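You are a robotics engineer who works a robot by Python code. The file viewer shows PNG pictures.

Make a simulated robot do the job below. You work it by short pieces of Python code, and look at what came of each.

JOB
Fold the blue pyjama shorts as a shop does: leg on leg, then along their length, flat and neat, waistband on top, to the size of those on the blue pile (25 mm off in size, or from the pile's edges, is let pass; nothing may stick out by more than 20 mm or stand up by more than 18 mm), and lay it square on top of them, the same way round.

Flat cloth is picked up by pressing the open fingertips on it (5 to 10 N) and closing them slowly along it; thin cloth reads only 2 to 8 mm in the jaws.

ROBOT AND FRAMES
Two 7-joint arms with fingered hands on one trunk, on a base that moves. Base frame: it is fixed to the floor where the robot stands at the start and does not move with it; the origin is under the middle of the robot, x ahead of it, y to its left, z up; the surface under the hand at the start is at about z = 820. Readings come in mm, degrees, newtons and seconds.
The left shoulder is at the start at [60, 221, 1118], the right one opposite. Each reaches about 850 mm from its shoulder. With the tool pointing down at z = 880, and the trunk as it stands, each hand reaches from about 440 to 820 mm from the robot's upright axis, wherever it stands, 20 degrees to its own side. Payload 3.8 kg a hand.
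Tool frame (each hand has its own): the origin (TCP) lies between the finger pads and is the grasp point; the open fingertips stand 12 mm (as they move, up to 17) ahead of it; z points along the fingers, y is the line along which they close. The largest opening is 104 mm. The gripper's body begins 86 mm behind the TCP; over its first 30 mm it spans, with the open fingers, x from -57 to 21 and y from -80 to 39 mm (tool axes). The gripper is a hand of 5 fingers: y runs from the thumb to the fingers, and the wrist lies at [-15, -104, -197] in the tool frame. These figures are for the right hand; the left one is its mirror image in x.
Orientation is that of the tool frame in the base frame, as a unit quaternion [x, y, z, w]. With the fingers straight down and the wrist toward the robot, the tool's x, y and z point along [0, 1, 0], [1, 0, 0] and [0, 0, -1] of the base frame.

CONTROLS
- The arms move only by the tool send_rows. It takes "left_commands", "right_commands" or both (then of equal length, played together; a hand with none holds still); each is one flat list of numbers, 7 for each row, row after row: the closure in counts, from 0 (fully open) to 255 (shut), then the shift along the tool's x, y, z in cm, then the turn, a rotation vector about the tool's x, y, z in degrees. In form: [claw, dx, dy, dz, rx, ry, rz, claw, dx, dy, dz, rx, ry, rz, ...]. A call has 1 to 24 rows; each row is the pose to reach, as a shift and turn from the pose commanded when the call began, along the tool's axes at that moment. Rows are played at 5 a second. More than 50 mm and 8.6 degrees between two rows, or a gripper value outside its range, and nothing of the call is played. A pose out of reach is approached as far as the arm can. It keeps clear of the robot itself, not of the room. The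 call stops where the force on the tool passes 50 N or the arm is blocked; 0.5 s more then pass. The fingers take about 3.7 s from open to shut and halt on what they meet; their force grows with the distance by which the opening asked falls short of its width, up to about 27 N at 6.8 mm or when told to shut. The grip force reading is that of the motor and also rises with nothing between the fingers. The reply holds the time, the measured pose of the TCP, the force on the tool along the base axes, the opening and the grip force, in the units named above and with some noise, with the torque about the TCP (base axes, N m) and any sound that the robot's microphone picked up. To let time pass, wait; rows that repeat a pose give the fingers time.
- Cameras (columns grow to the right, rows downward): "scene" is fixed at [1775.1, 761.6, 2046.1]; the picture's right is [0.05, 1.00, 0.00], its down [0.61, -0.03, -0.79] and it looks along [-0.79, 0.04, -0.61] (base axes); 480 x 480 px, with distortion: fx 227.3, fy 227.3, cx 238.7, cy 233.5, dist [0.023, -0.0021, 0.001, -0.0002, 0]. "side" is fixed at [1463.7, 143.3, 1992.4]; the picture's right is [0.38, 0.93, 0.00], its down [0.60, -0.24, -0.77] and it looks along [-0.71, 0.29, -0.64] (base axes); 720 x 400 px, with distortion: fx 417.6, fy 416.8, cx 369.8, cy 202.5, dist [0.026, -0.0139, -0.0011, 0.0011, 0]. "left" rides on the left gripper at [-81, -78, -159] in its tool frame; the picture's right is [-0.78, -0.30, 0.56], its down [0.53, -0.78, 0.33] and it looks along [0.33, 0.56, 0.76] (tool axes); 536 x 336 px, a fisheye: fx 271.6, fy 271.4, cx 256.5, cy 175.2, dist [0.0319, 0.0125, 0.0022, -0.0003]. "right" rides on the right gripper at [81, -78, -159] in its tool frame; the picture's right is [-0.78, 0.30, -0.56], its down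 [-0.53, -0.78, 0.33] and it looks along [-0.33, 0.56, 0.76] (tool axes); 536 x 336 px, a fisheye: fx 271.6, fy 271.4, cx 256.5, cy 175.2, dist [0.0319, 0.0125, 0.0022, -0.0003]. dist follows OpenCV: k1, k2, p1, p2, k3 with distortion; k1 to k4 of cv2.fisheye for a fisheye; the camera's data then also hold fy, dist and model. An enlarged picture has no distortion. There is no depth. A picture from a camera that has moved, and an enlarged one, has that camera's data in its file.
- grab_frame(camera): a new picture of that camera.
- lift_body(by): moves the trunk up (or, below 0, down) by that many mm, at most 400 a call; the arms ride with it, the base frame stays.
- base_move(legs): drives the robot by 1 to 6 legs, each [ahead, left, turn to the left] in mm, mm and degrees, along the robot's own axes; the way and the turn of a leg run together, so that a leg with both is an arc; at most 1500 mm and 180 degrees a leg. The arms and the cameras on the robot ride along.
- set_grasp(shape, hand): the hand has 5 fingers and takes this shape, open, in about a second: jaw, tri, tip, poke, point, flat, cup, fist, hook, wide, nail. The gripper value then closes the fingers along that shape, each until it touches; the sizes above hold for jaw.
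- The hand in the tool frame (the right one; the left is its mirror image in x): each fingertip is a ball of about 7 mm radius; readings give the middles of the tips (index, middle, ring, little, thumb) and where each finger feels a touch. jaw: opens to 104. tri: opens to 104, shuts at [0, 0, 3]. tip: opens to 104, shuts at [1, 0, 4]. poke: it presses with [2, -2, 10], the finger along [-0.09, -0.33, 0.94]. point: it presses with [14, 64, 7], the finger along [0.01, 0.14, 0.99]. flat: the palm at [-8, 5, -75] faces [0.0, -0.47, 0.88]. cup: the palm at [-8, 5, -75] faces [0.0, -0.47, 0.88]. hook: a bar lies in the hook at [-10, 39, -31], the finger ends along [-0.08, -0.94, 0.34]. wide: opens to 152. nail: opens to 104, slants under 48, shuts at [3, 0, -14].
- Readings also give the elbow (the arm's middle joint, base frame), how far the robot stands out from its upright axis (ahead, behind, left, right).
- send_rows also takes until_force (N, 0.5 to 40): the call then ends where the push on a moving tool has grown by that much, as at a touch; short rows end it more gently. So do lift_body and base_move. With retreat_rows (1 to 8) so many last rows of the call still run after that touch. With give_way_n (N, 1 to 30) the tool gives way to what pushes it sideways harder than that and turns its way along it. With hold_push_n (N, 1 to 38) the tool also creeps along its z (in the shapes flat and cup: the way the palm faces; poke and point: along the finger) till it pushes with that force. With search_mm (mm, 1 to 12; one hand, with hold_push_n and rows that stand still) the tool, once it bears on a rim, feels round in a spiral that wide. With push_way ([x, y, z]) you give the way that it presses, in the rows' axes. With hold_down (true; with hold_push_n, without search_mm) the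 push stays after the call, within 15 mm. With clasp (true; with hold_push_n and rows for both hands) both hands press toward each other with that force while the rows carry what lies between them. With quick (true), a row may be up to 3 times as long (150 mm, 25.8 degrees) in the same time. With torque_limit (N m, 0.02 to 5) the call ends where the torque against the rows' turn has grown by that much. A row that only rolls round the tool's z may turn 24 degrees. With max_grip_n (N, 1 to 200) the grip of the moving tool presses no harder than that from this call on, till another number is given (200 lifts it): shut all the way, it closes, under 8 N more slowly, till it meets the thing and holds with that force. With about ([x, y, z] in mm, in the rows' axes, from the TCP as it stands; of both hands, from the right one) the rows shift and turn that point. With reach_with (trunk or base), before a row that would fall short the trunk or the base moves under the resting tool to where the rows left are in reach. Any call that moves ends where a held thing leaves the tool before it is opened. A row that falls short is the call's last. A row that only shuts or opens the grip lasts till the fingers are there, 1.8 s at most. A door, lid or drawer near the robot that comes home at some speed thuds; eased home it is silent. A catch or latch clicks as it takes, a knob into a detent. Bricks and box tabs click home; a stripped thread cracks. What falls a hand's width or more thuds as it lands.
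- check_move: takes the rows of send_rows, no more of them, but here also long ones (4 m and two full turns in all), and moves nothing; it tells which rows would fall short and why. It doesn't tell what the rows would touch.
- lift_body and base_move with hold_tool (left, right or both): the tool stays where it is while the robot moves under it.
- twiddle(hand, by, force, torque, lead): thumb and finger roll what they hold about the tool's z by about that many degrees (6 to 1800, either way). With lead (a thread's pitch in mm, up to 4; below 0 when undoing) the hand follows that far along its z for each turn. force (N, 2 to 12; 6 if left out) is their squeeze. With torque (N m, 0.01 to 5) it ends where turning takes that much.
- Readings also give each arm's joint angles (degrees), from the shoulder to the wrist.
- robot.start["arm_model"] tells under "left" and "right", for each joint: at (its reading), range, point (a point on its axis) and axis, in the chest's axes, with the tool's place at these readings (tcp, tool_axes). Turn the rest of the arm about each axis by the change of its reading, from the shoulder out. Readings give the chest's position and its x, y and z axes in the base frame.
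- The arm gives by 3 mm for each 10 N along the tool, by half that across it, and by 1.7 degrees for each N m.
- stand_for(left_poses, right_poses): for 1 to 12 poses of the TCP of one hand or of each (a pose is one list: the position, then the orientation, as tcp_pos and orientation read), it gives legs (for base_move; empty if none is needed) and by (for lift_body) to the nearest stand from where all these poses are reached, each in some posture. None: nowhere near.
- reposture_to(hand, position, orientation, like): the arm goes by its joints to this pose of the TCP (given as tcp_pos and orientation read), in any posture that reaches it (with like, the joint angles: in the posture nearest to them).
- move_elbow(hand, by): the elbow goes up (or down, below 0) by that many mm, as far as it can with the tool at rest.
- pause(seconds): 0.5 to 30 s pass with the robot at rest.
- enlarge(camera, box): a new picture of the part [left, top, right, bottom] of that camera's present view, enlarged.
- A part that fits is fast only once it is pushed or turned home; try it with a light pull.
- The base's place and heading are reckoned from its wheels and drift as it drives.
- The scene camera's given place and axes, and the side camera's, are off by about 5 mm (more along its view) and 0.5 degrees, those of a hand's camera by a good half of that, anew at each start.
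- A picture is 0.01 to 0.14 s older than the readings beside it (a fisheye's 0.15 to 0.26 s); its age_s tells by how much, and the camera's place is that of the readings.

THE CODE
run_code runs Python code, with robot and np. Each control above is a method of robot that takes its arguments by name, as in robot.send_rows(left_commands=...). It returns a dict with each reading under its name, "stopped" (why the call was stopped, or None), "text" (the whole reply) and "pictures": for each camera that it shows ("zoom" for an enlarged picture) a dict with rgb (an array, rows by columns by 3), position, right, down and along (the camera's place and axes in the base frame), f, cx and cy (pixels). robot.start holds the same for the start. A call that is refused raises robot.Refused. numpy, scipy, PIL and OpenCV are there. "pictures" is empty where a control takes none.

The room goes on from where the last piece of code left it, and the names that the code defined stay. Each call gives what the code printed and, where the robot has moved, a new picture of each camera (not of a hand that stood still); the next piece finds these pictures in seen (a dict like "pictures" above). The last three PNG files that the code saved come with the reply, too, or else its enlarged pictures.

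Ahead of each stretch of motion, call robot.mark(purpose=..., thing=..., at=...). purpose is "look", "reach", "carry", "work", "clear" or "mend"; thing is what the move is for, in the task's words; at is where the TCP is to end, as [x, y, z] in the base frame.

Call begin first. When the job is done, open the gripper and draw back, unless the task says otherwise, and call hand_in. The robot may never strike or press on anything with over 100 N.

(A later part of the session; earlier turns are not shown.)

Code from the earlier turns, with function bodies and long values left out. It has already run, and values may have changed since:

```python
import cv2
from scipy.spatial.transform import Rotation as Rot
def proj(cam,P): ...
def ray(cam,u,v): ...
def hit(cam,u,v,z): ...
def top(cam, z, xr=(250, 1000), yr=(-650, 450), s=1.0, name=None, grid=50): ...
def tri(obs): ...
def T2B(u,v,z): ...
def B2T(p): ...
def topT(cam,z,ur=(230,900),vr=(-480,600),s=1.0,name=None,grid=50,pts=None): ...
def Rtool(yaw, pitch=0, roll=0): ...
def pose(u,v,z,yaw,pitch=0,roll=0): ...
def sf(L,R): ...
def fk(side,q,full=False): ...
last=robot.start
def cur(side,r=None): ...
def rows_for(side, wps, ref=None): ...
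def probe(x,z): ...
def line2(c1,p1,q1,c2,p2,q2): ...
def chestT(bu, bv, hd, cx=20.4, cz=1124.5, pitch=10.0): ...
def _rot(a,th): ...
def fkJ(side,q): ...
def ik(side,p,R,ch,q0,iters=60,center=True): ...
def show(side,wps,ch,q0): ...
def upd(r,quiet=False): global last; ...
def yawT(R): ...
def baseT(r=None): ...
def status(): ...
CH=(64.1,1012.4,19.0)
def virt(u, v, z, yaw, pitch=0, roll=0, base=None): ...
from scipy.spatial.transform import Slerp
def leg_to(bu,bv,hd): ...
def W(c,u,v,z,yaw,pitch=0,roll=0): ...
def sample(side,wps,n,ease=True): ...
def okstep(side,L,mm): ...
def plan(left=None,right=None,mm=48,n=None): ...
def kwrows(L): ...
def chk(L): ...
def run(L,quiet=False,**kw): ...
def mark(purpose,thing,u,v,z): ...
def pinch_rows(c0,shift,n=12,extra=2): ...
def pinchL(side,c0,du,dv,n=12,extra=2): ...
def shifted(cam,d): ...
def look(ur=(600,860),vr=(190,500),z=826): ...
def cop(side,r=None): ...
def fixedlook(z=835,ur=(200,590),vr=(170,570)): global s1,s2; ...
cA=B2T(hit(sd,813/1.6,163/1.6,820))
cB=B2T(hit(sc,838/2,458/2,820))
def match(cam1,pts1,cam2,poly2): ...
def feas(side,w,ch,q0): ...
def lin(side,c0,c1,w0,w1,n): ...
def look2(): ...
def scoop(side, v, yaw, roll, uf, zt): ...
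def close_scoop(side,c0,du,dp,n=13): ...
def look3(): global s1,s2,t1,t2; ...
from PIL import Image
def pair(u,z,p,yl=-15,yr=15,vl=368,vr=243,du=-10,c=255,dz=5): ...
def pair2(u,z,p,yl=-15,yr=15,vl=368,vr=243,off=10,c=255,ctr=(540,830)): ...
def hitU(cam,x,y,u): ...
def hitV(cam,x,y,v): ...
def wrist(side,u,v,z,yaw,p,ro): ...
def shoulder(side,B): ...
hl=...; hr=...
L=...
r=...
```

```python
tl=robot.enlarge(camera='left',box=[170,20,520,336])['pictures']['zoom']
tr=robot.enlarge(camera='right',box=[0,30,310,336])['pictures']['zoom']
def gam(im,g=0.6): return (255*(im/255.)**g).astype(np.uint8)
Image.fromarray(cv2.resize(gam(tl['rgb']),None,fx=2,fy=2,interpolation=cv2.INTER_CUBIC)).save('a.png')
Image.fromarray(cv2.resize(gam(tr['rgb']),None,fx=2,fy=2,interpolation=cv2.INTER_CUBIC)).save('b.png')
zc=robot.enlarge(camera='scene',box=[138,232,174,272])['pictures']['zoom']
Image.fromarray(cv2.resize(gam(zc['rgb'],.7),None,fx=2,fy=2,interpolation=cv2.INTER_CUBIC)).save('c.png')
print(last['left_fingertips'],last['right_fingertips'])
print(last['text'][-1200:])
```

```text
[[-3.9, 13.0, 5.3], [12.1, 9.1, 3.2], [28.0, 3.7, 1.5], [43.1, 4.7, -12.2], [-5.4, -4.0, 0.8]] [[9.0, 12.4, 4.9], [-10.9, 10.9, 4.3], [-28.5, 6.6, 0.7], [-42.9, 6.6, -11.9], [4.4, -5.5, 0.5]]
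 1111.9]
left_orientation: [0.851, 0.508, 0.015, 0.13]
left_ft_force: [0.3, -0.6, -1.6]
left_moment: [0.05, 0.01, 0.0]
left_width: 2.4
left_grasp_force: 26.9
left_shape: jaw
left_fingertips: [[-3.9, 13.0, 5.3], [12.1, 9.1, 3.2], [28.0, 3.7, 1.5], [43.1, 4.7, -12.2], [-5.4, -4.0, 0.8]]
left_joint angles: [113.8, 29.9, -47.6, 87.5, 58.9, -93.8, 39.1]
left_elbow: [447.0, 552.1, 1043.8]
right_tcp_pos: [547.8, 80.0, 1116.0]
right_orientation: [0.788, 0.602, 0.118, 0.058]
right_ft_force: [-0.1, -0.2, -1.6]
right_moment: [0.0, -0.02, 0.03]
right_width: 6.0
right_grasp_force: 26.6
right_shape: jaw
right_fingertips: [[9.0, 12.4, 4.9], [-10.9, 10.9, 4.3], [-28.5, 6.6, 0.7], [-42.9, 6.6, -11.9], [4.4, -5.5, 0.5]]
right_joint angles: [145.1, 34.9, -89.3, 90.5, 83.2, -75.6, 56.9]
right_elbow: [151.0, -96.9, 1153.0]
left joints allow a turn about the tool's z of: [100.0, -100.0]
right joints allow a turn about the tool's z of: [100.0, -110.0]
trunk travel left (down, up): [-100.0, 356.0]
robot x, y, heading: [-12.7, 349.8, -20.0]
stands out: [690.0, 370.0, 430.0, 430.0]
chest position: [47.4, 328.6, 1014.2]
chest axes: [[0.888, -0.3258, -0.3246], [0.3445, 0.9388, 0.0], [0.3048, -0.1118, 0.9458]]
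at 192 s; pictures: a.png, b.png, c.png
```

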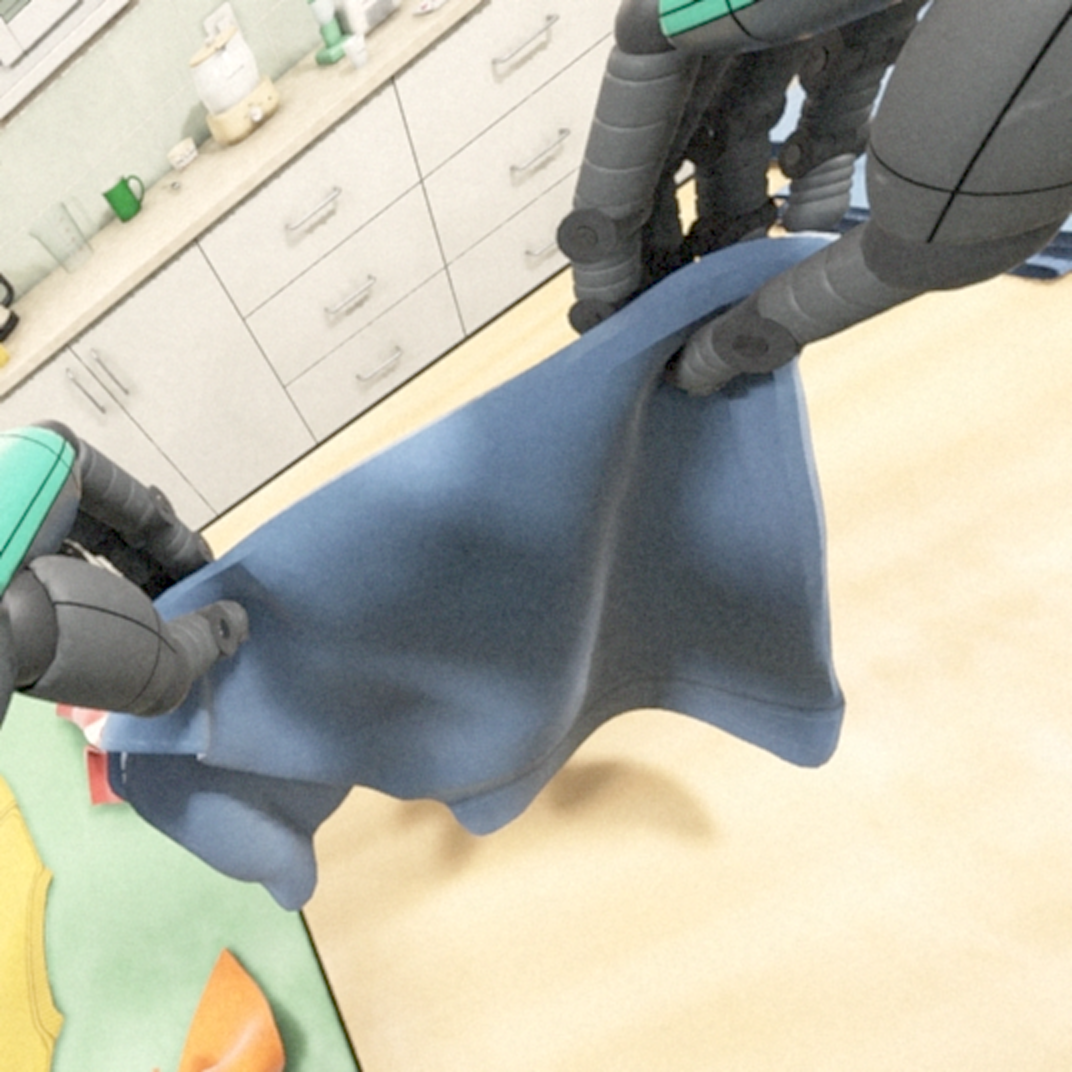

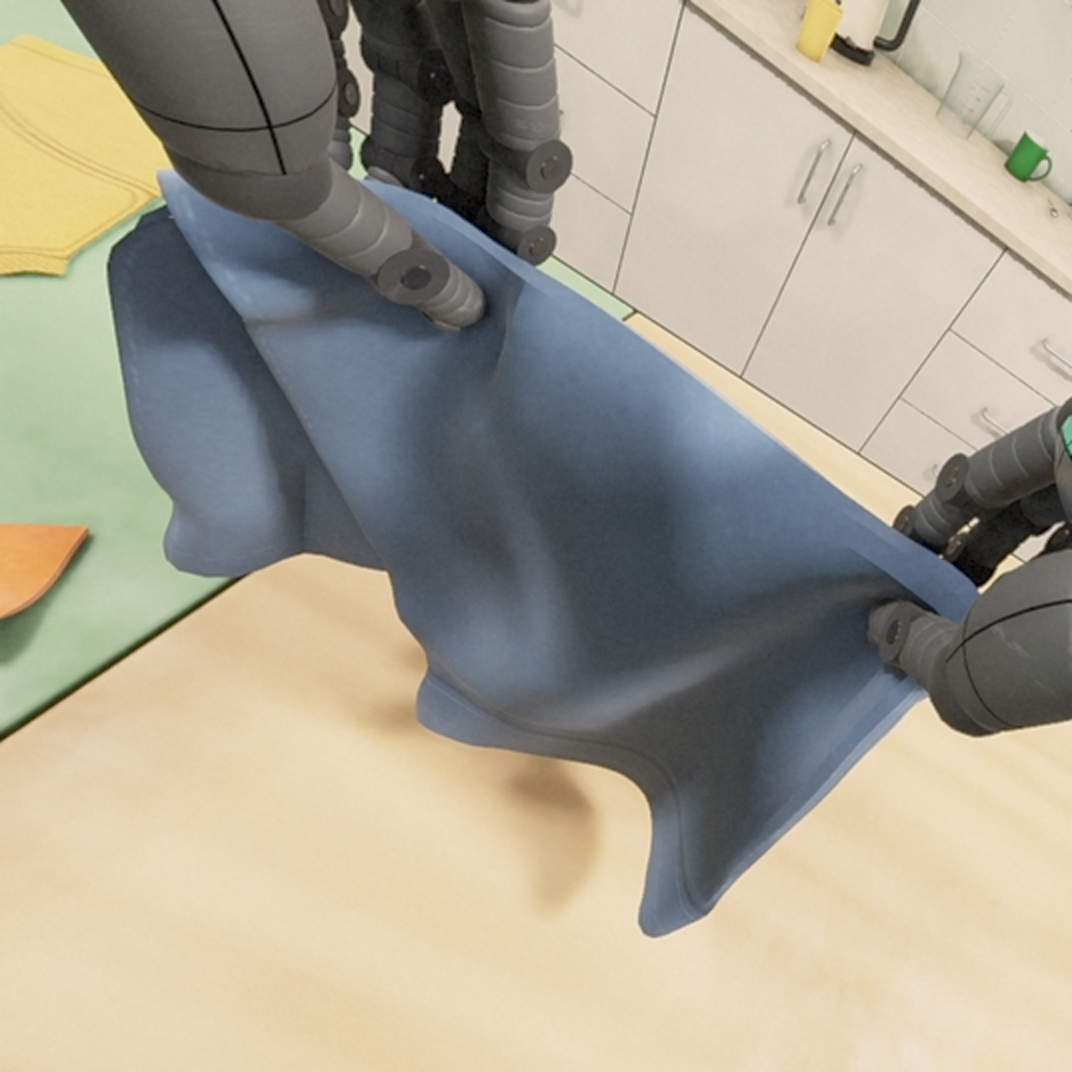

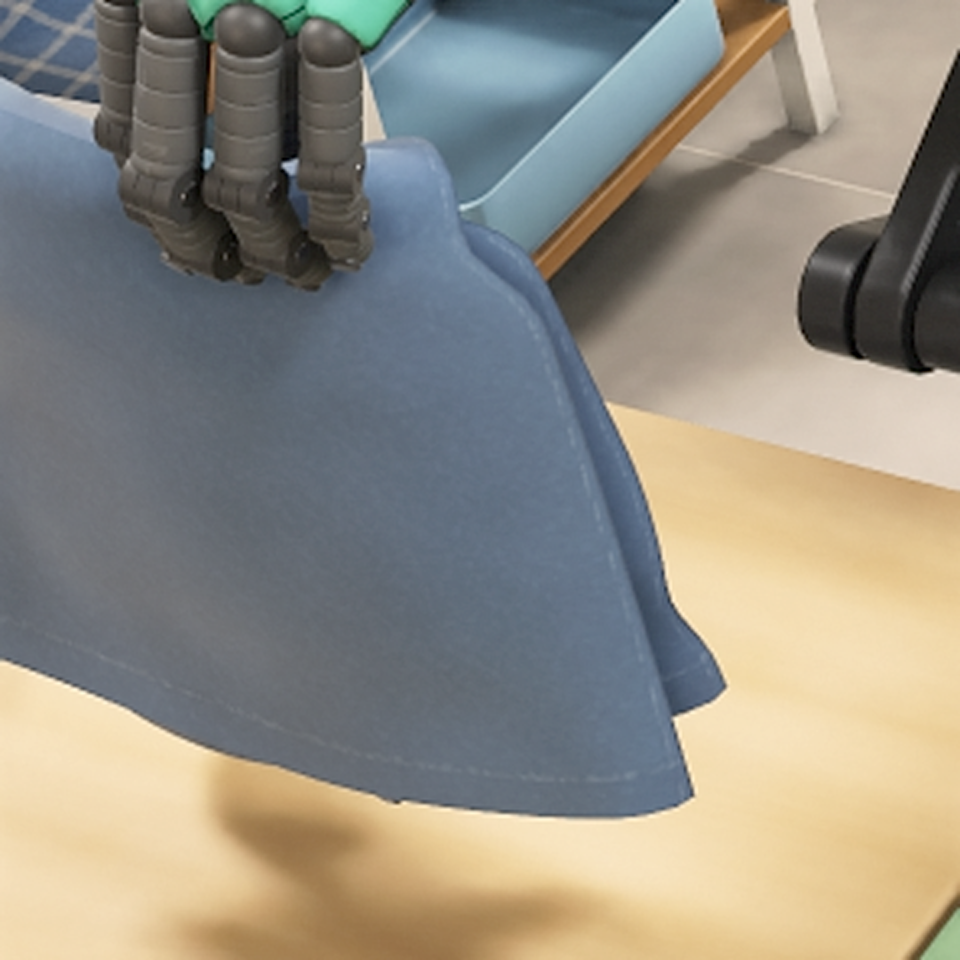

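```python
BF=(-25,-70,-31); BI=(-25,55,-31)
def vchk(base,ls,rs):
    Ll=[(255,)+virt(*w,base=base) for w in ls]; Lr=[(255,)+virt(*w,base=base) for w in rs]
    t=robot.check_move(left_commands=rows_for('left',Ll),right_commands=rows_for('right',Lr))['text']
    print('\n'.join(l for l in t.split('\n') if 'fingertips' not in l))
ls=[(720,-170,1130,-68,20,6),(786,-170,1060,-68,20,8),(786,-240,1000,-67,20,9),(786,-305,930,-65,20,11),(786,-350,872,-63,20,12)]
rs=[(552,-170,1134,-50,25,18),(618,-170,1064,-48,25,20),(618,-240,1004,-55,22,19),(618,-305,934,-62,20,18),(618,-350,876,-66,18,17)]
vchk(BF,ls,rs)
ch=chestT(*BF,*CH)
show('left',ls,ch,last['left_joint angles']); show('right',rs,ch,last['right_joint angles'])
def campos(side,w):
    x=81 if side=='right' else -81
    return T2B(*w[:3])+Rtool(*w[3:])@np.array([x,-78,-159])
for a,b in zip(ls,rs): print(np.round(np.linalg.norm(campos('left',a)-campos('right',b))), np.round(Rtool(*b[3:]).T@(campos('left',a)-T2B(*b[:3]))))
print([np.round(B2T(virt(*w,base=BF)[0])) for w in (ls[0],rs[0])])
```

```text
every row is in reach
l (720, -170, 1130, -68, 20, 6) err 0 [118, 45, -48, 63, 87, -80, -21] elb [459, 122, 1053] wr [653, -18, 1280]
l (786, -170, 1060, -68, 20, 8) err 0 [113, 43, -49, 52, 87, -72, -33] elb [465, 106, 1034] wr [712, -21, 1210]
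l (786, -240, 1000, -67, 20, 9) err 0 [106, 39, -51, 57, 81, -63, -27] elb [469, 82, 1005] wr [706, -94, 1149]
l (786, -305, 930, -65, 20, 11) err 0 [100, 32, -55, 57, 73, -53, -20] elb [468, 51, 977] wr [695, -165, 1079]
l (786, -350, 872, -63, 20, 12) err 0 [97, 26, -58, 51, 66, -45, -15] elb [462, 17, 958] wr [687, -215, 1020]
r (552, -170, 1134, -50, 25, 18) err 0 [147, -15, -83, 66, 61, -95, 98] elb [184, -335, 1174] wr [384, -87, 1256]
r (618, -170, 1064, -48, 25, 20) err 0 [136, -19, -86, 59, 51, -85, 98] elb [215, -327, 1122] wr [443, -98, 1183]
r (618, -240, 1004, -55, 22, 19) err 0 [129, -12, -90, 66, 48, -88, 104] elb [219, -372, 1097] wr [459, -150, 1133]
r (618, -305, 934, -62, 20, 18) err 0 [121, -6, -93, 69, 44, -90, 109] elb [220, -405, 1060] wr [476, -198, 1070]
r (618, -350, 876, -66, 18, 17) err 0 [114, -3, -93, 69, 38, -89, 110] elb [218, -425, 1022] wr [489, -236, 1019]
116.0 [107.  10. -88.]
120.0 [105.  10. -82.]
104.0 [ 94.  -3. -88.]
95.0 [ 77. -10. -92.]
93.0 [ 65. -13. -94.]
[array([ 542.,  637., 1130.]), array([ 400.,  546., 1134.])]
at 192 s; pictures: scene, side
```

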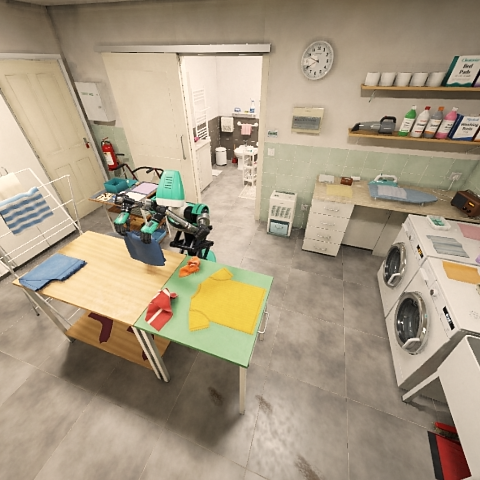

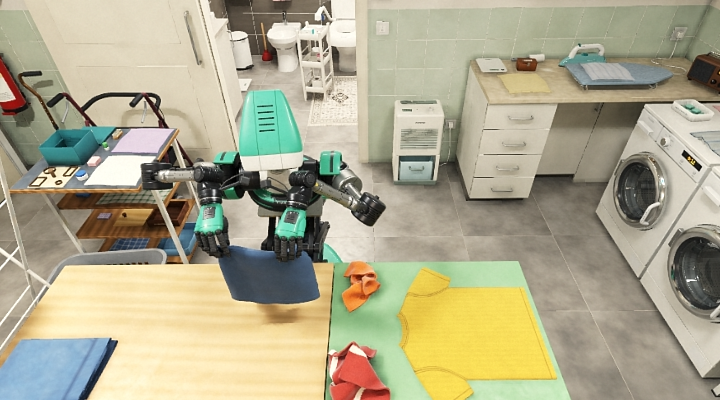

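```python
za=robot.enlarge(camera='scene',box=[0,160,130,330])['pictures']['zoom']; zb=robot.enlarge(camera='side',box=[0,130,200,380])['pictures']['zoom']
A_=cv2.resize(za['rgb'],None,fx=2,fy=2,interpolation=cv2.INTER_CUBIC); B_=cv2.resize(zb['rgb'],None,fx=2,fy=2,interpolation=cv2.INTER_CUBIC)
Image.fromarray(A_).save('a.png'); Image.fromarray(B_).save('b.png'); print(A_.shape,B_.shape)
```

```text
(960, 960, 3) (798, 1440, 3)
at 192 s; pictures: a.png, b.png
```

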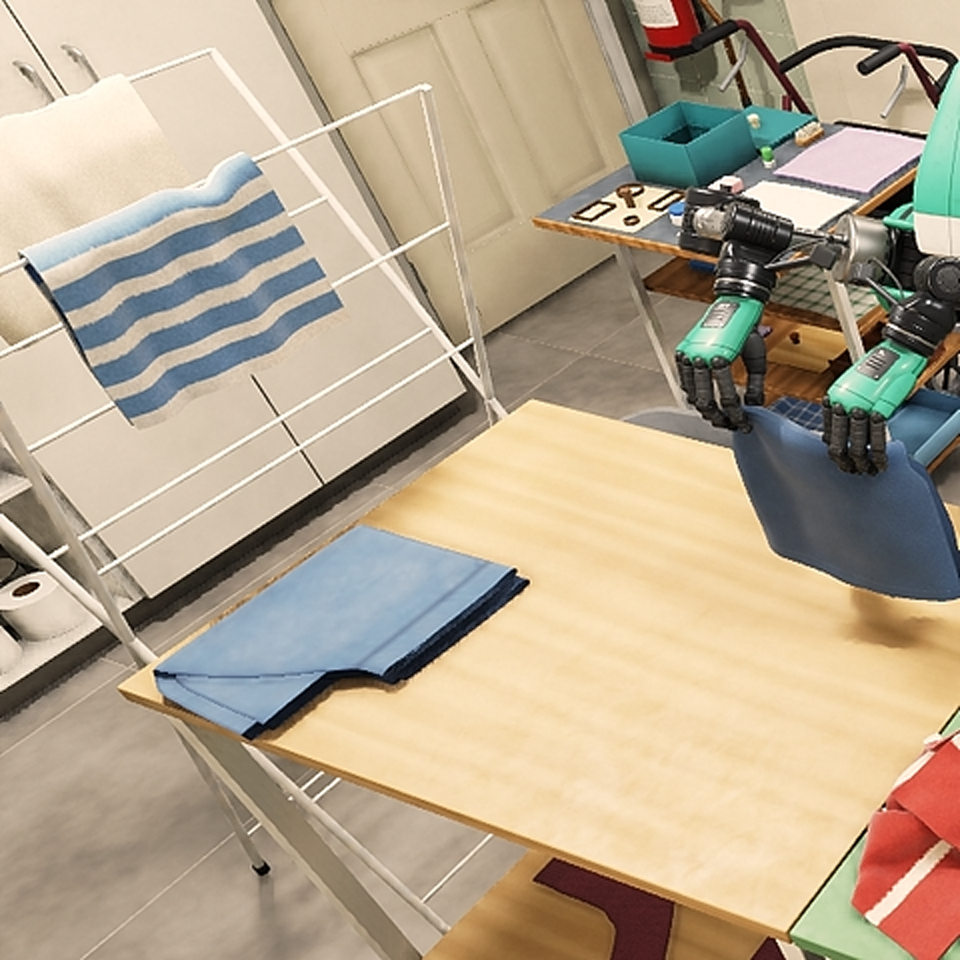

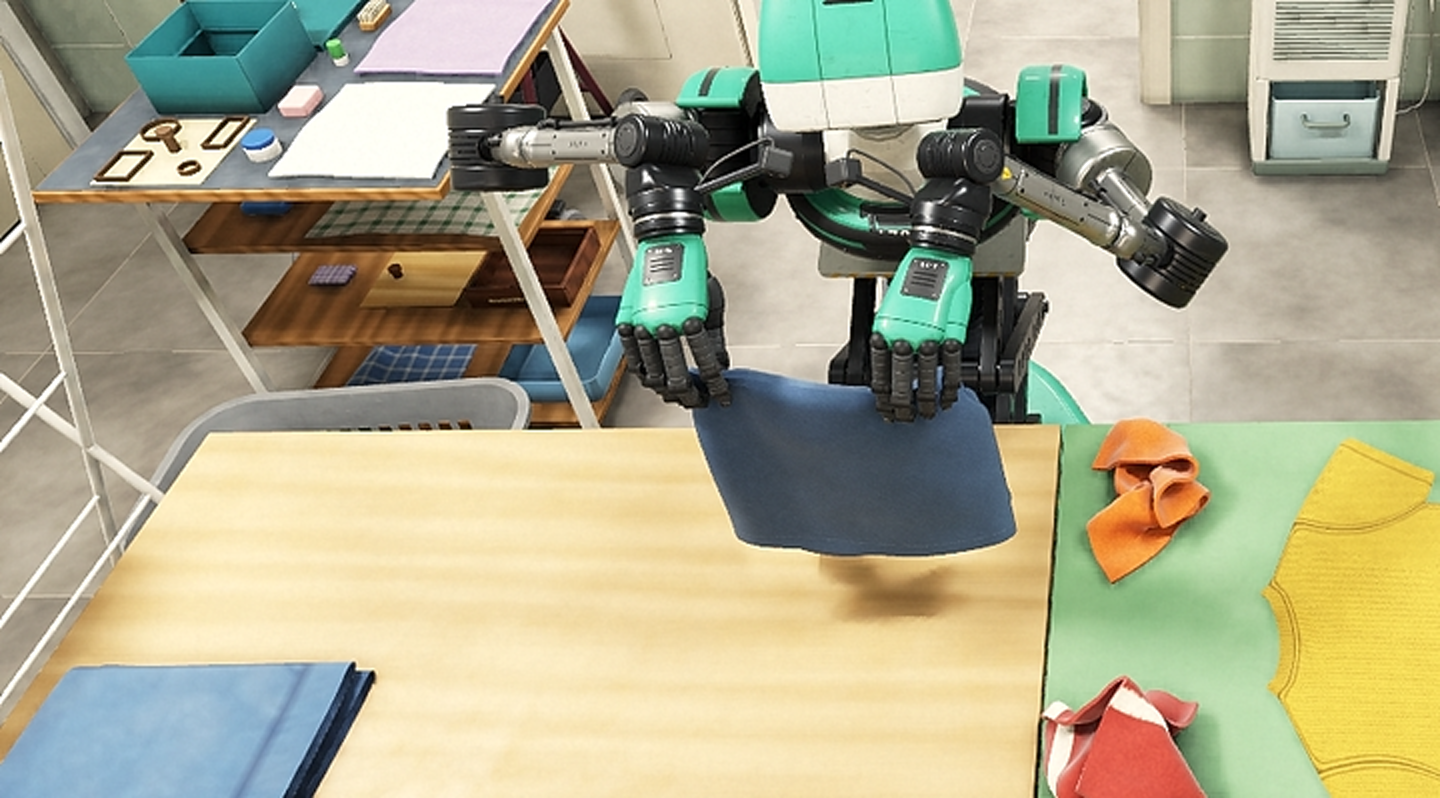

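```python
zas=shifted(za,cA-cB)
for nm,a,b in (('rung1',(447,225),(22,225)),('rung2',(471,340),(63,375)),('cross',(490,402),(92,450))):
    p,res=tri([(zas,a[0]/2,a[1]/2),(zb,b[0]/2,b[1]/2)]); print(nm,np.round(B2T(p)),res)
p,res=tri([(zas,447/2,225/2),(zb,22/2,225/2)]); u0=B2T(p)[0]
print('top',hitU(zas,427/2,87/2,u0))
```

```text
rung1 [ 175. -580. 1060.] [3.2 3.2]
rung2 [ 182. -652.  834.] [4.1 4.1]
cross [ 176. -695.  691.] [3.8 3.8]
top [ 175.  -476.6 1302.6]
at 192 s; pictures: none, as the robot has not moved
```

```python
def pairpath(endL,endR,n,bulge=(0,0,0),ease=True):
    (pl0,Rl0),(pr0,Rr0)=cur('left'),cur('right'); (pl1,Rl1),(pr1,Rr1)=endL,endR
    c0,c1=(pl0+pr0)/2,(pl1+pr1)/2; d0,d1=pl0-pr0,pl1-pr1
    a0,a1=np.arctan2(d0[1],d0[0]),np.arctan2(d1[1],d1[0]); a1=a0+(a1-a0+np.pi)%(2*np.pi)-np.pi
    h0,h1=np.hypot(*d0[:2]),np.hypot(*d1[:2])
    SL=Slerp([0,1],Rot.from_matrix([Rl0,Rl1])); SR=Slerp([0,1],Rot.from_matrix([Rr0,Rr1])); L={'left':[],'right':[]}
    for i in range(1,n+1):
        t=i/n
        if ease: t=0.5*t+0.5*(1-np.cos(np.pi*t))/2
        t=min(t,1.0)
        c=c0+(c1-c0)*t+T2B(*bulge)*np.sin(np.pi*t); a=a0+(a1-a0)*t; h=h0+(h1-h0)*t
        d=np.array([h*np.cos(a),h*np.sin(a),d0[2]+(d1[2]-d0[2])*t])
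        L['left'].append((255,c+d/2,SL(t).as_matrix())); L['right'].append((255,c-d/2,SR(t).as_matrix()))
    return L
eL=virt(722,-175,1135,-70,20,4,base=BF); eR=virt(553,-175,1139,-54,22,16,base=BF)
L=pairpath(eL,eR,16,bulge=(0,0,10))
print(okstep('left',L['left'],48),okstep('right',L['right'],48))
print([round(float(np.linalg.norm((a[1]+a[2]@np.array([-81,-78,-159]))-(b[1]+b[2]@np.array([81,-78,-159]))))) for a,b in zip(L['left'],L['right'])])
if chk(L):
    p=B2T(eL[0]); mark('carry','blue pyjama shorts',*p)
    r=run(L)
    za=robot.enlarge(camera='scene',box=[135,215,225,305])['pictures']['zoom']; zb=robot.enlarge(camera='side',box=[230,190,430,370])['pictures']['zoom']
    Image.fromarray(cv2.resize(za['rgb'],None,fx=2,fy=2,interpolation=cv2.INTER_CUBIC)).save('a.png')
    Image.fromarray(cv2.resize(zb['rgb'],None,fx=1.6,fy=1.6,interpolation=cv2.INTER_CUBIC)).save('b.png')
```

```text
True True
[70, 71, 73, 75, 77, 79, 82, 85, 88, 91, 94, 97, 100, 102, 104, 105]
16 rows: every row is in reach
t 195.7 stopped None base [-140.1  320.9    1.5] chest [47.3, 329.0, 1014.5] pitch 18.9
  left [ 545.5  633.9 1135.2] yaw -37.4 zT [ 0.31 -0.15 -0.94] w 2.3 g 26.9 F [-1.9, 0.4, -1.3] q [115, 39, -36, 58, 80, -86, -24] elb [186.0, 721.0, 1050.0]
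  right [ 403.7  543.5 1139.2] yaw -21.6 zT [ 0.44  0.12 -0.89] w 5.7 g 26.9 F [2.0, -0.5, -2.1] q [153, -19, -89, 56, 72, -94, 96] elb [153.0, 230.0, 1189.0]
at 196 s; pictures: scene, right, left, side, a.png, b.png
```

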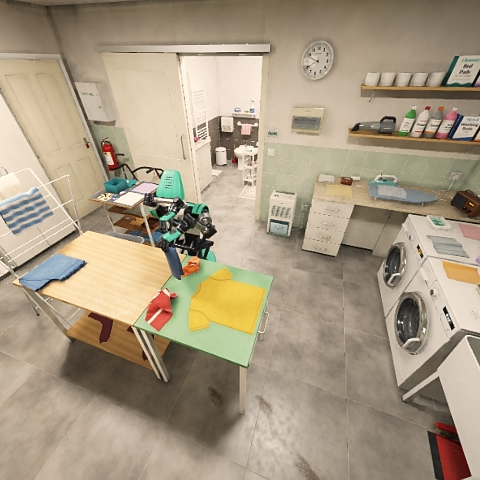

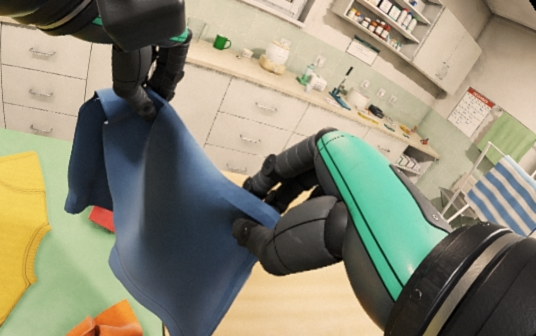

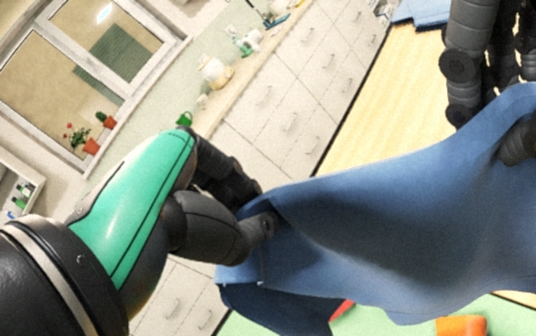

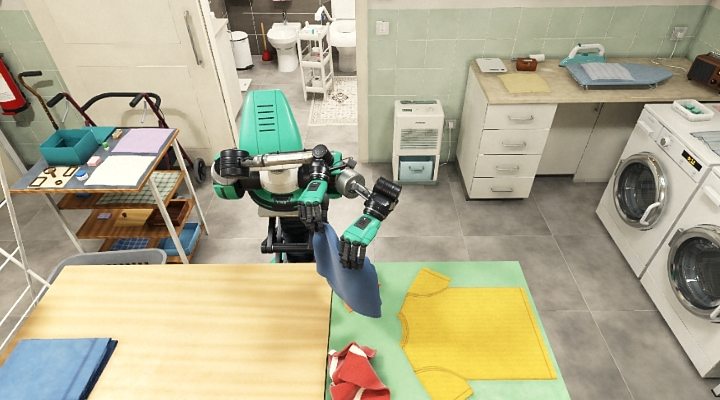

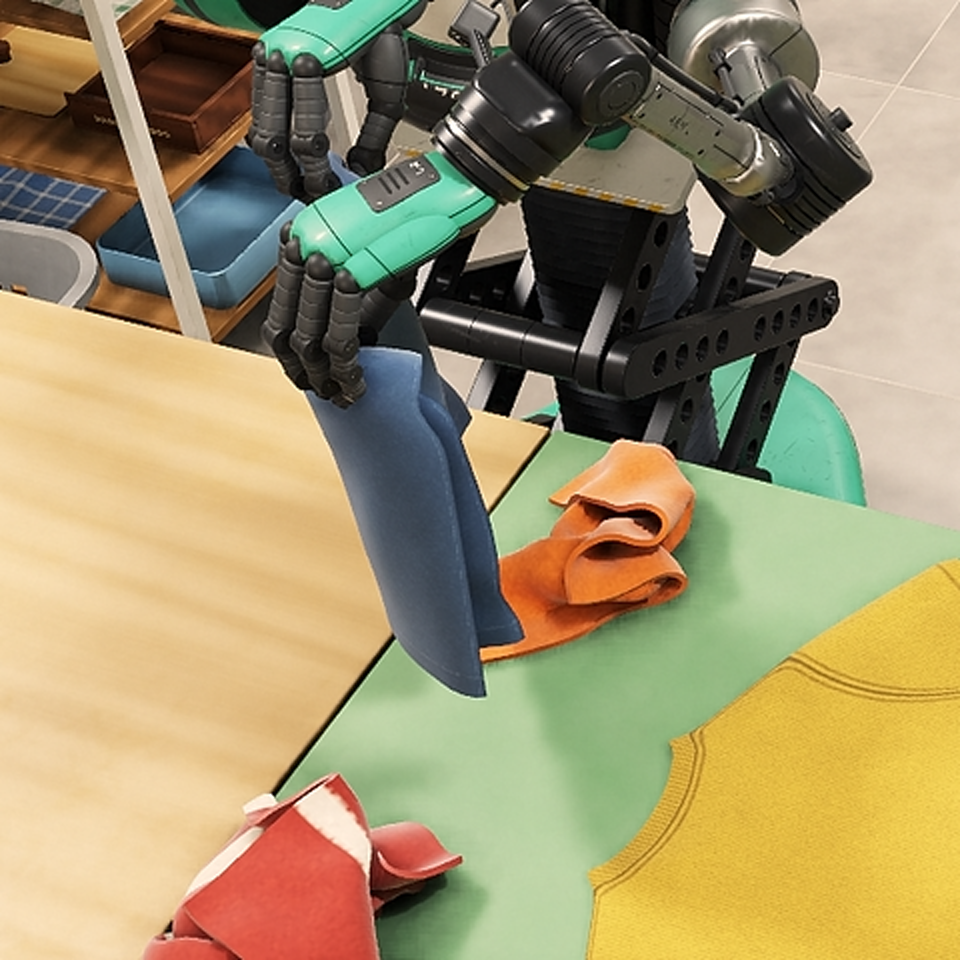

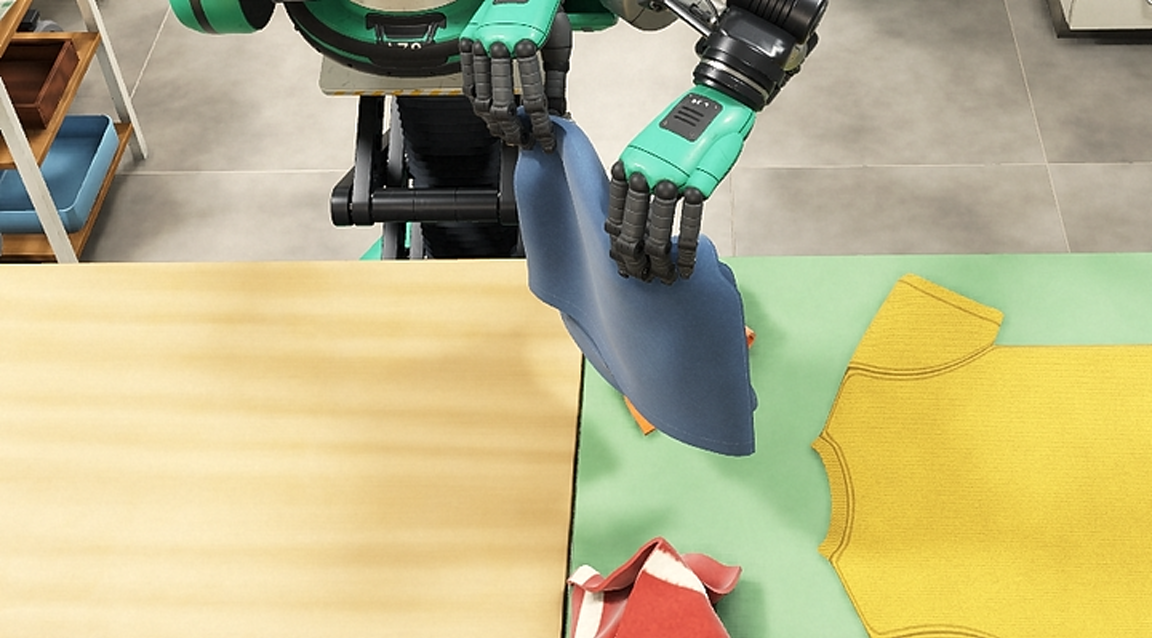

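```python
zc=robot.enlarge(camera='scene',box=[170,215,240,285])['pictures']['zoom']; zd=robot.enlarge(camera='side',box=[240,195,370,275])['pictures']['zoom']
Image.fromarray(cv2.resize(zc['rgb'],None,fx=2,fy=2,interpolation=cv2.INTER_CUBIC)).save('a.png')
Image.fromarray(cv2.resize(zd['rgb'],None,fx=1.6,fy=1.6,interpolation=cv2.INTER_CUBIC)).save('b.png')
p,res=tri([(shifted(za,cA-cB),620/2,368/2),(zb,520/1.6,205/1.6)]); print(B2T(p),res)
```

```text
[-11.38532196 430.2662367  613.7       ] [0.8 0.8]
at 199 s; pictures: a.png, b.png
```

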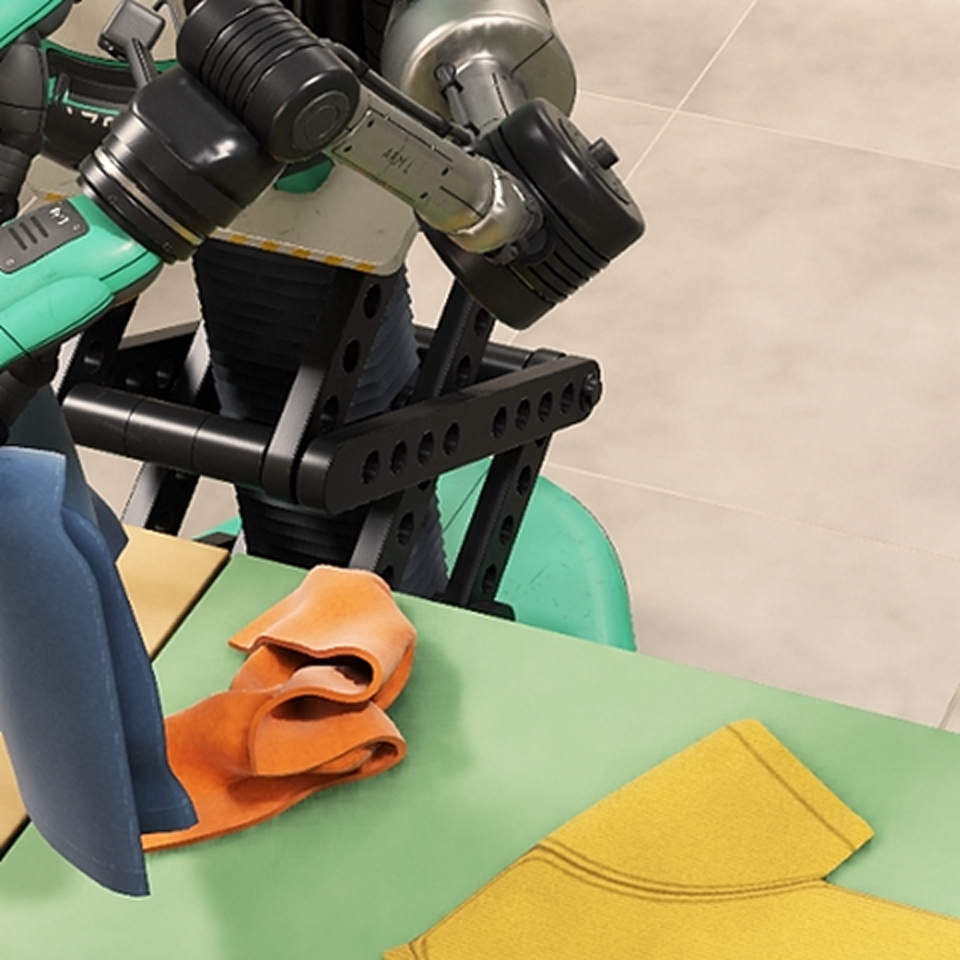

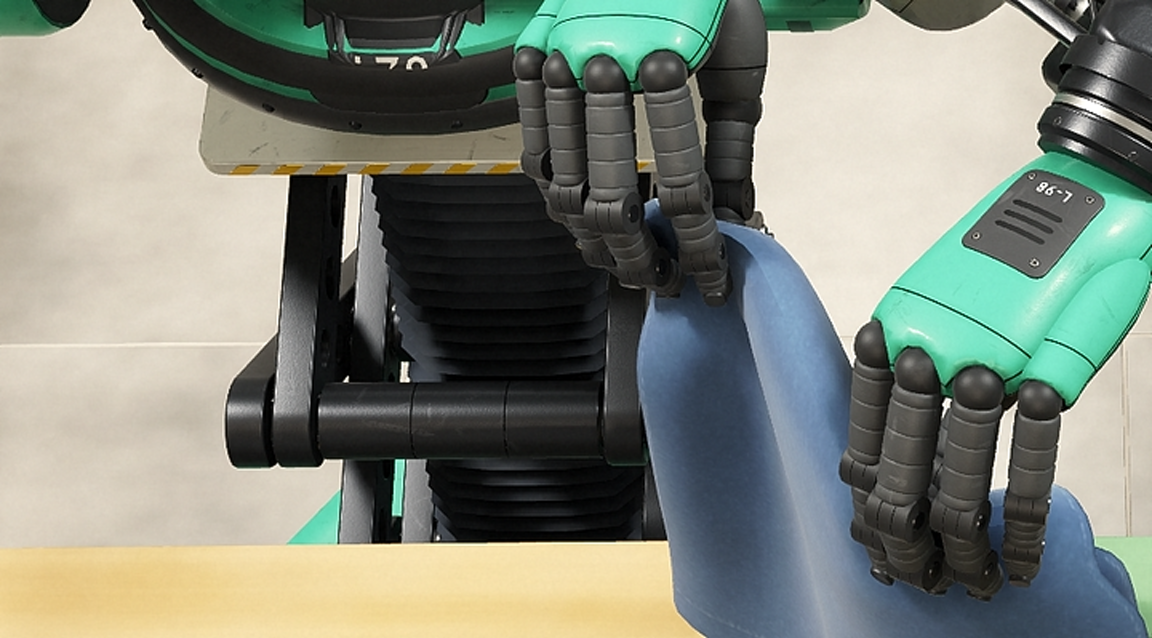

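```python
lg=leg_to(-28,55,-31); print(lg)
mark('carry','blue pyjama shorts',719,-50,1135)
r=robot.base_move(legs=[lg]); upd(r); print(r['text'][:300])
def lookP(zr=848):
    global sA,sB,hl,hr
    sA=robot.enlarge(camera='scene',box=[5,195,125,315])['pictures']['zoom']; sB=robot.enlarge(camera='side',box=[0,250,200,400])['pictures']['zoom']
    hl=robot.grab_frame(camera='left')['pictures']['left']; hr=robot.grab_frame(camera='right')['pictures']['right']
    Image.fromarray(cv2.resize(sA['rgb'],None,fx=2,fy=2,interpolation=cv2.INTER_CUBIC)).save('a.png')
    Image.fromarray(cv2.resize(sB['rgb'],None,fx=1.6,fy=1.6,interpolation=cv2.INTER_CUBIC)).save('b.png')
    Image.fromarray(np.hstack([topT(c,zr,ur=(500,950),vr=(-480,0),s=1.4) for c in (hl,hr)])).save('c.png')
lookP()
```

```text
[178.44336830664383, -231.70044814202137, -32.5]
t 202.6 stopped None base [-29.1  59.1 -29.8] chest [33.5, 14.4, 1014.0] pitch 18.9
  left [ 719.2  -30.3 1135. ] yaw -68.4 zT [ 0.19 -0.29 -0.94] w 1.5 g 26.5 F [-0.1, 0.1, -1.2] q [115, 39, -36, 58, 79, -86, -24] elb [455.0, 231.0, 1050.0]
  right [ 550.9  -34.1 1139.6] yaw -52.7 zT [ 0.44 -0.12 -0.89] w 3.3 g 27.0 F [0.3, -0.4, -1.7] q [147, -19, -80, 56, 61, -99, 94] elb [188.0, -181.0, 1170.0]
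clock: 202.6
left_tcp_pos: [658.0, -291.8, 1135.0]
left_orientation: [0.984, 0.007, 0.036, 0.172]
left_ft_force: [-0.1, 0.1, -1.2]
left_moment: [0.03, 0.01, 0.01]
left_width: 1.5
left_grasp_force: 26.5
left_shape: jaw
left_fingertips: [[-9.3, 12.4, 3.9], [12.0, 7.9, 3.0], [27.4, 3.0, 1.0], [43.1, 4.
at 203 s; pictures: scene, right, left, side, a.png, b.png, c.png
```

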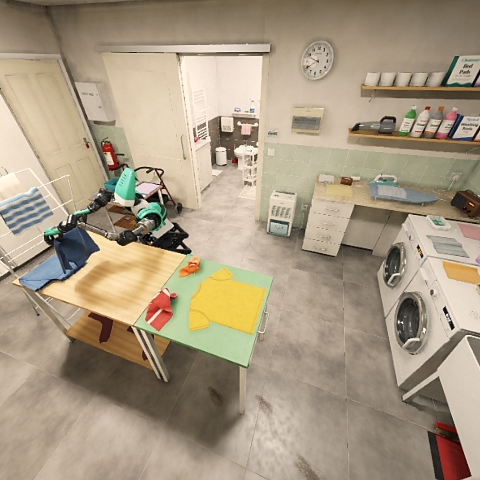

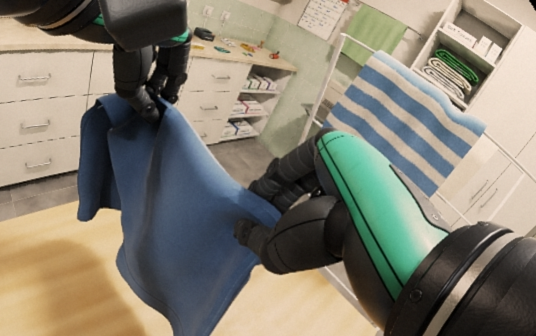

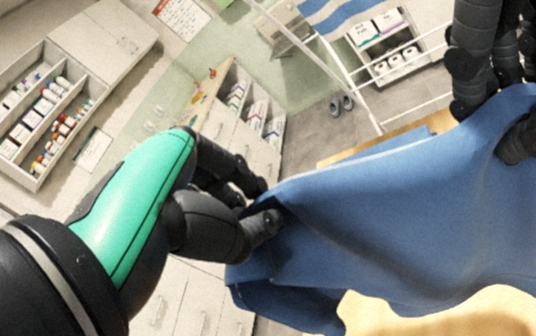

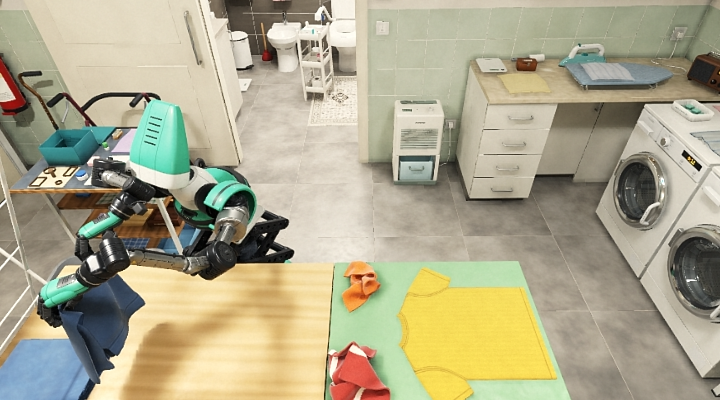

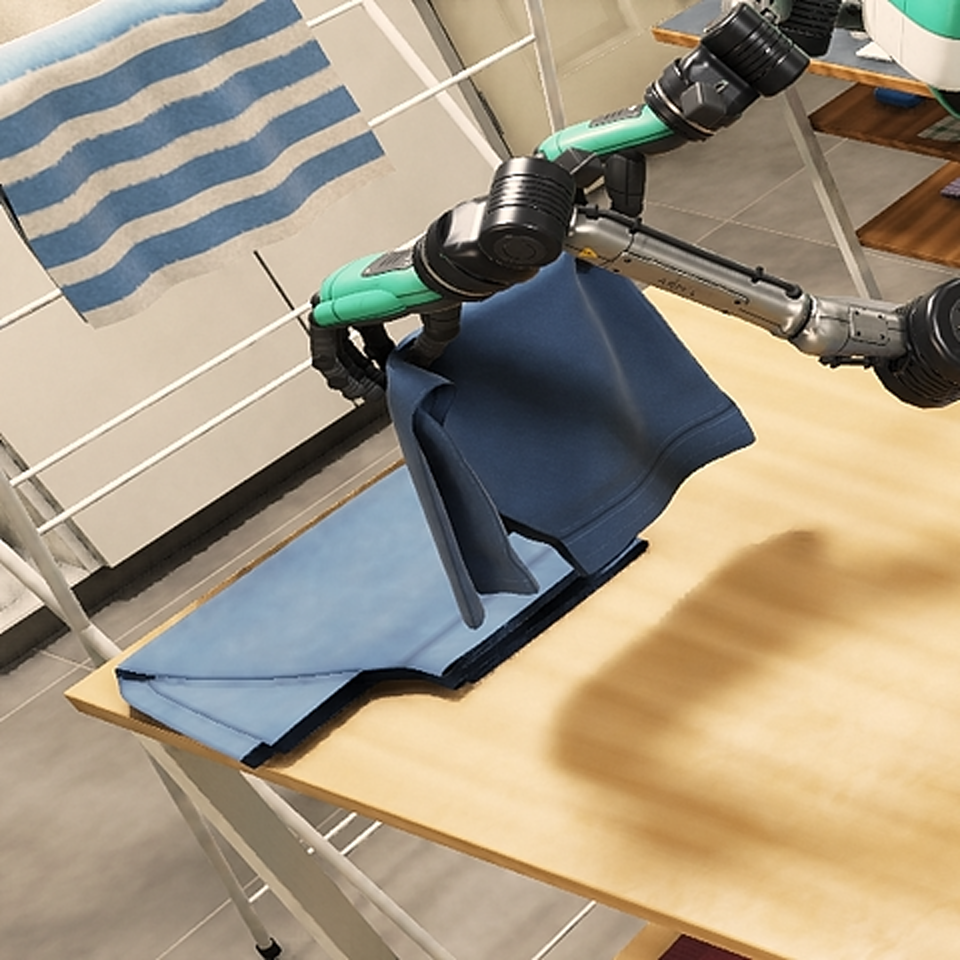

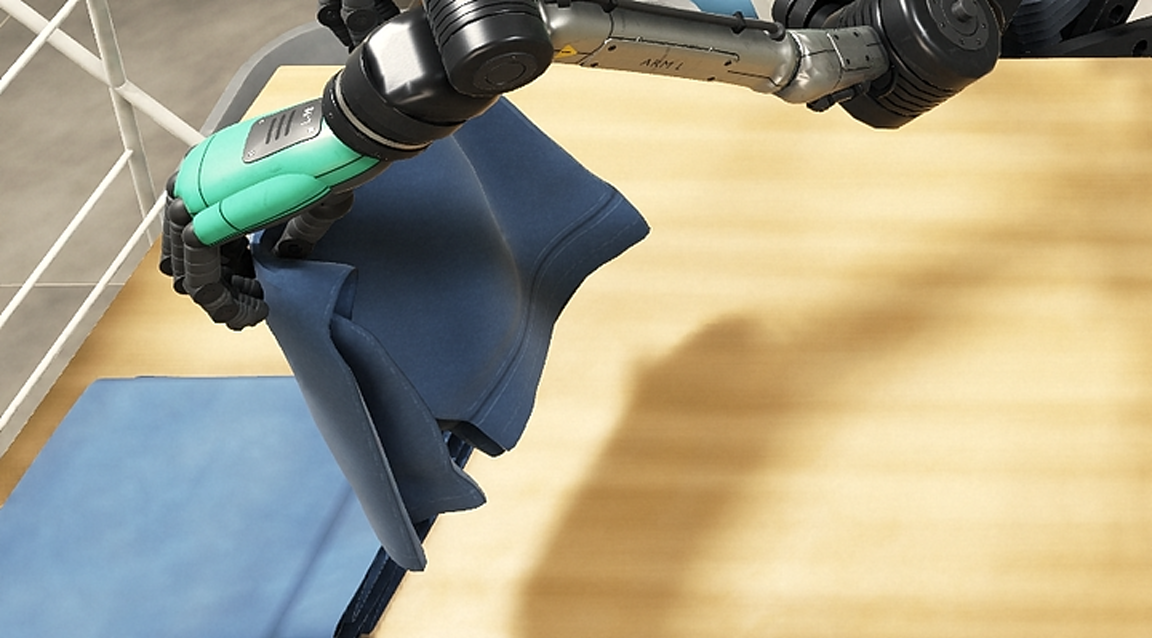

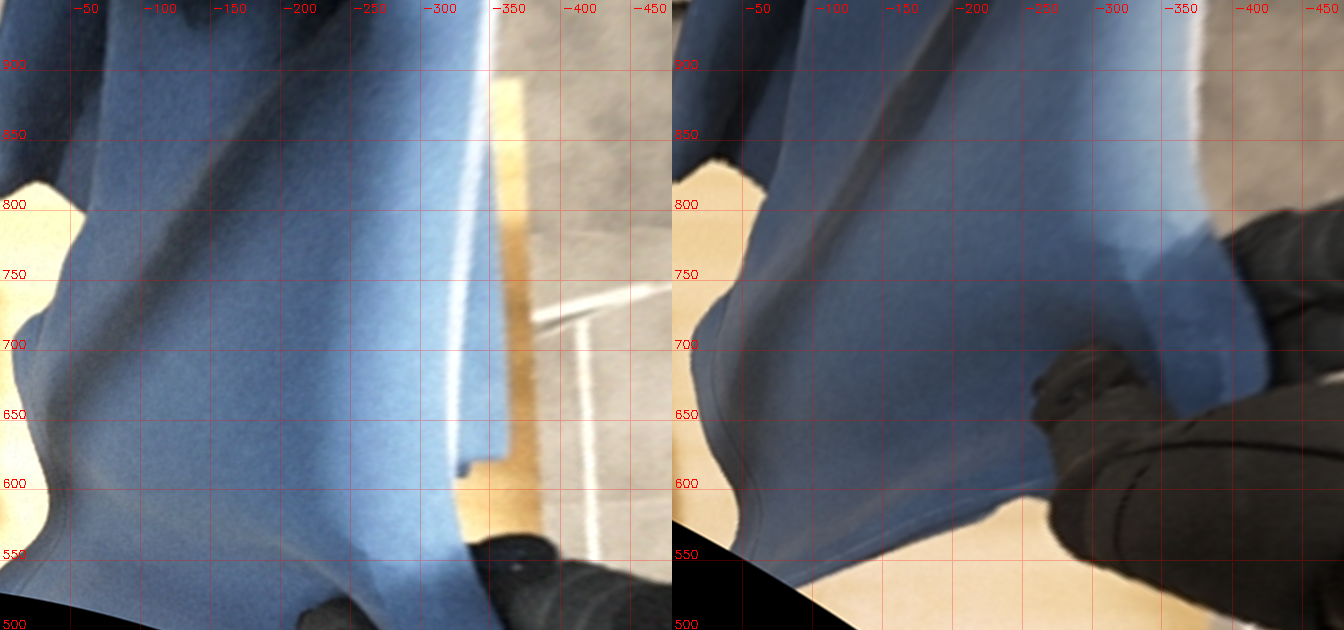

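```python
print(last['left_fingertips'],last['right_fingertips'])
sAs=shifted(sA,cA-cB)
def tt(nm,a,b,A=None,Bc=None):
    p,res=tri([(A or sAs,a[0]/2,a[1]/2),(Bc or sB,b[0]/1.6,b[1]/1.6)]); print(nm,np.round(B2T(p)),res); return B2T(p)
tt('waist centre',(752,441),(650,231)); tt('waist outer',(585,577),(508,450)); tt('outer hem',(472,628),(420,570)); tt('inner hem',(537,592),(486,500)); tt('fold outer',(453,381),(356,267))
# overlay reckoned hand points
def overlay(cam,k,name,pts):
    im=cv2.resize(cam['rgb'],None,fx=k,fy=k,interpolation=cv2.INTER_CUBIC)
    for p,c in pts:
        x,y=proj(cam,p); cv2.circle(im,(int((x+.5)*k),int((y+.5)*k)),4,c,-1)
    Image.fromarray(im).save(name)
def handpts():
    out=[]
    for s in ('left','right'):
        p,R=cur(s)
        for t in last[s+'_fingertips']: out.append((p+R@np.array(t),(255,0,0)))
        out.append((p,(255,255,0)))
        out.append((p+R@np.array([15 if s=='left' else -15,-104,-197]),(0,255,0)))
        out.append((np.array(last[s+'_elbow']),(0,255,255)))
    return out
sC=robot.enlarge(camera='side',box=[10,150,260,390])['pictures']['zoom']
overlay(sAs,2,'a.png',handpts()); overlay(sB,1.6,'b.png',handpts()); overlay(sC,2,'c.png',handpts())
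```

```text
[[-9.3, 12.4, 3.9], [12.0, 7.9, 3.0], [27.4, 3.0, 1.0], [43.1, 4.7, -12.2], [-9.7, -4.2, 1.2]] [[5.7, 14.4, 6.0], [-12.0, 9.1, 3.0], [-28.4, 3.6, 1.3], [-42.5, 6.3, -11.8], [4.4, -5.4, 1.1]]
waist centre [543.  34. 959.] [2.8 2.8]
waist outer [692. -14. 922.] [1.3 1.3]
outer hem [786. -12. 954.] [0.5 0.5]
inner hem [744.  11. 960.] [1.5 1.5]
fold outer [ 708.   -3. 1150.] [1.6 1.6]
at 206 s; pictures: a.png, b.png, c.png
```

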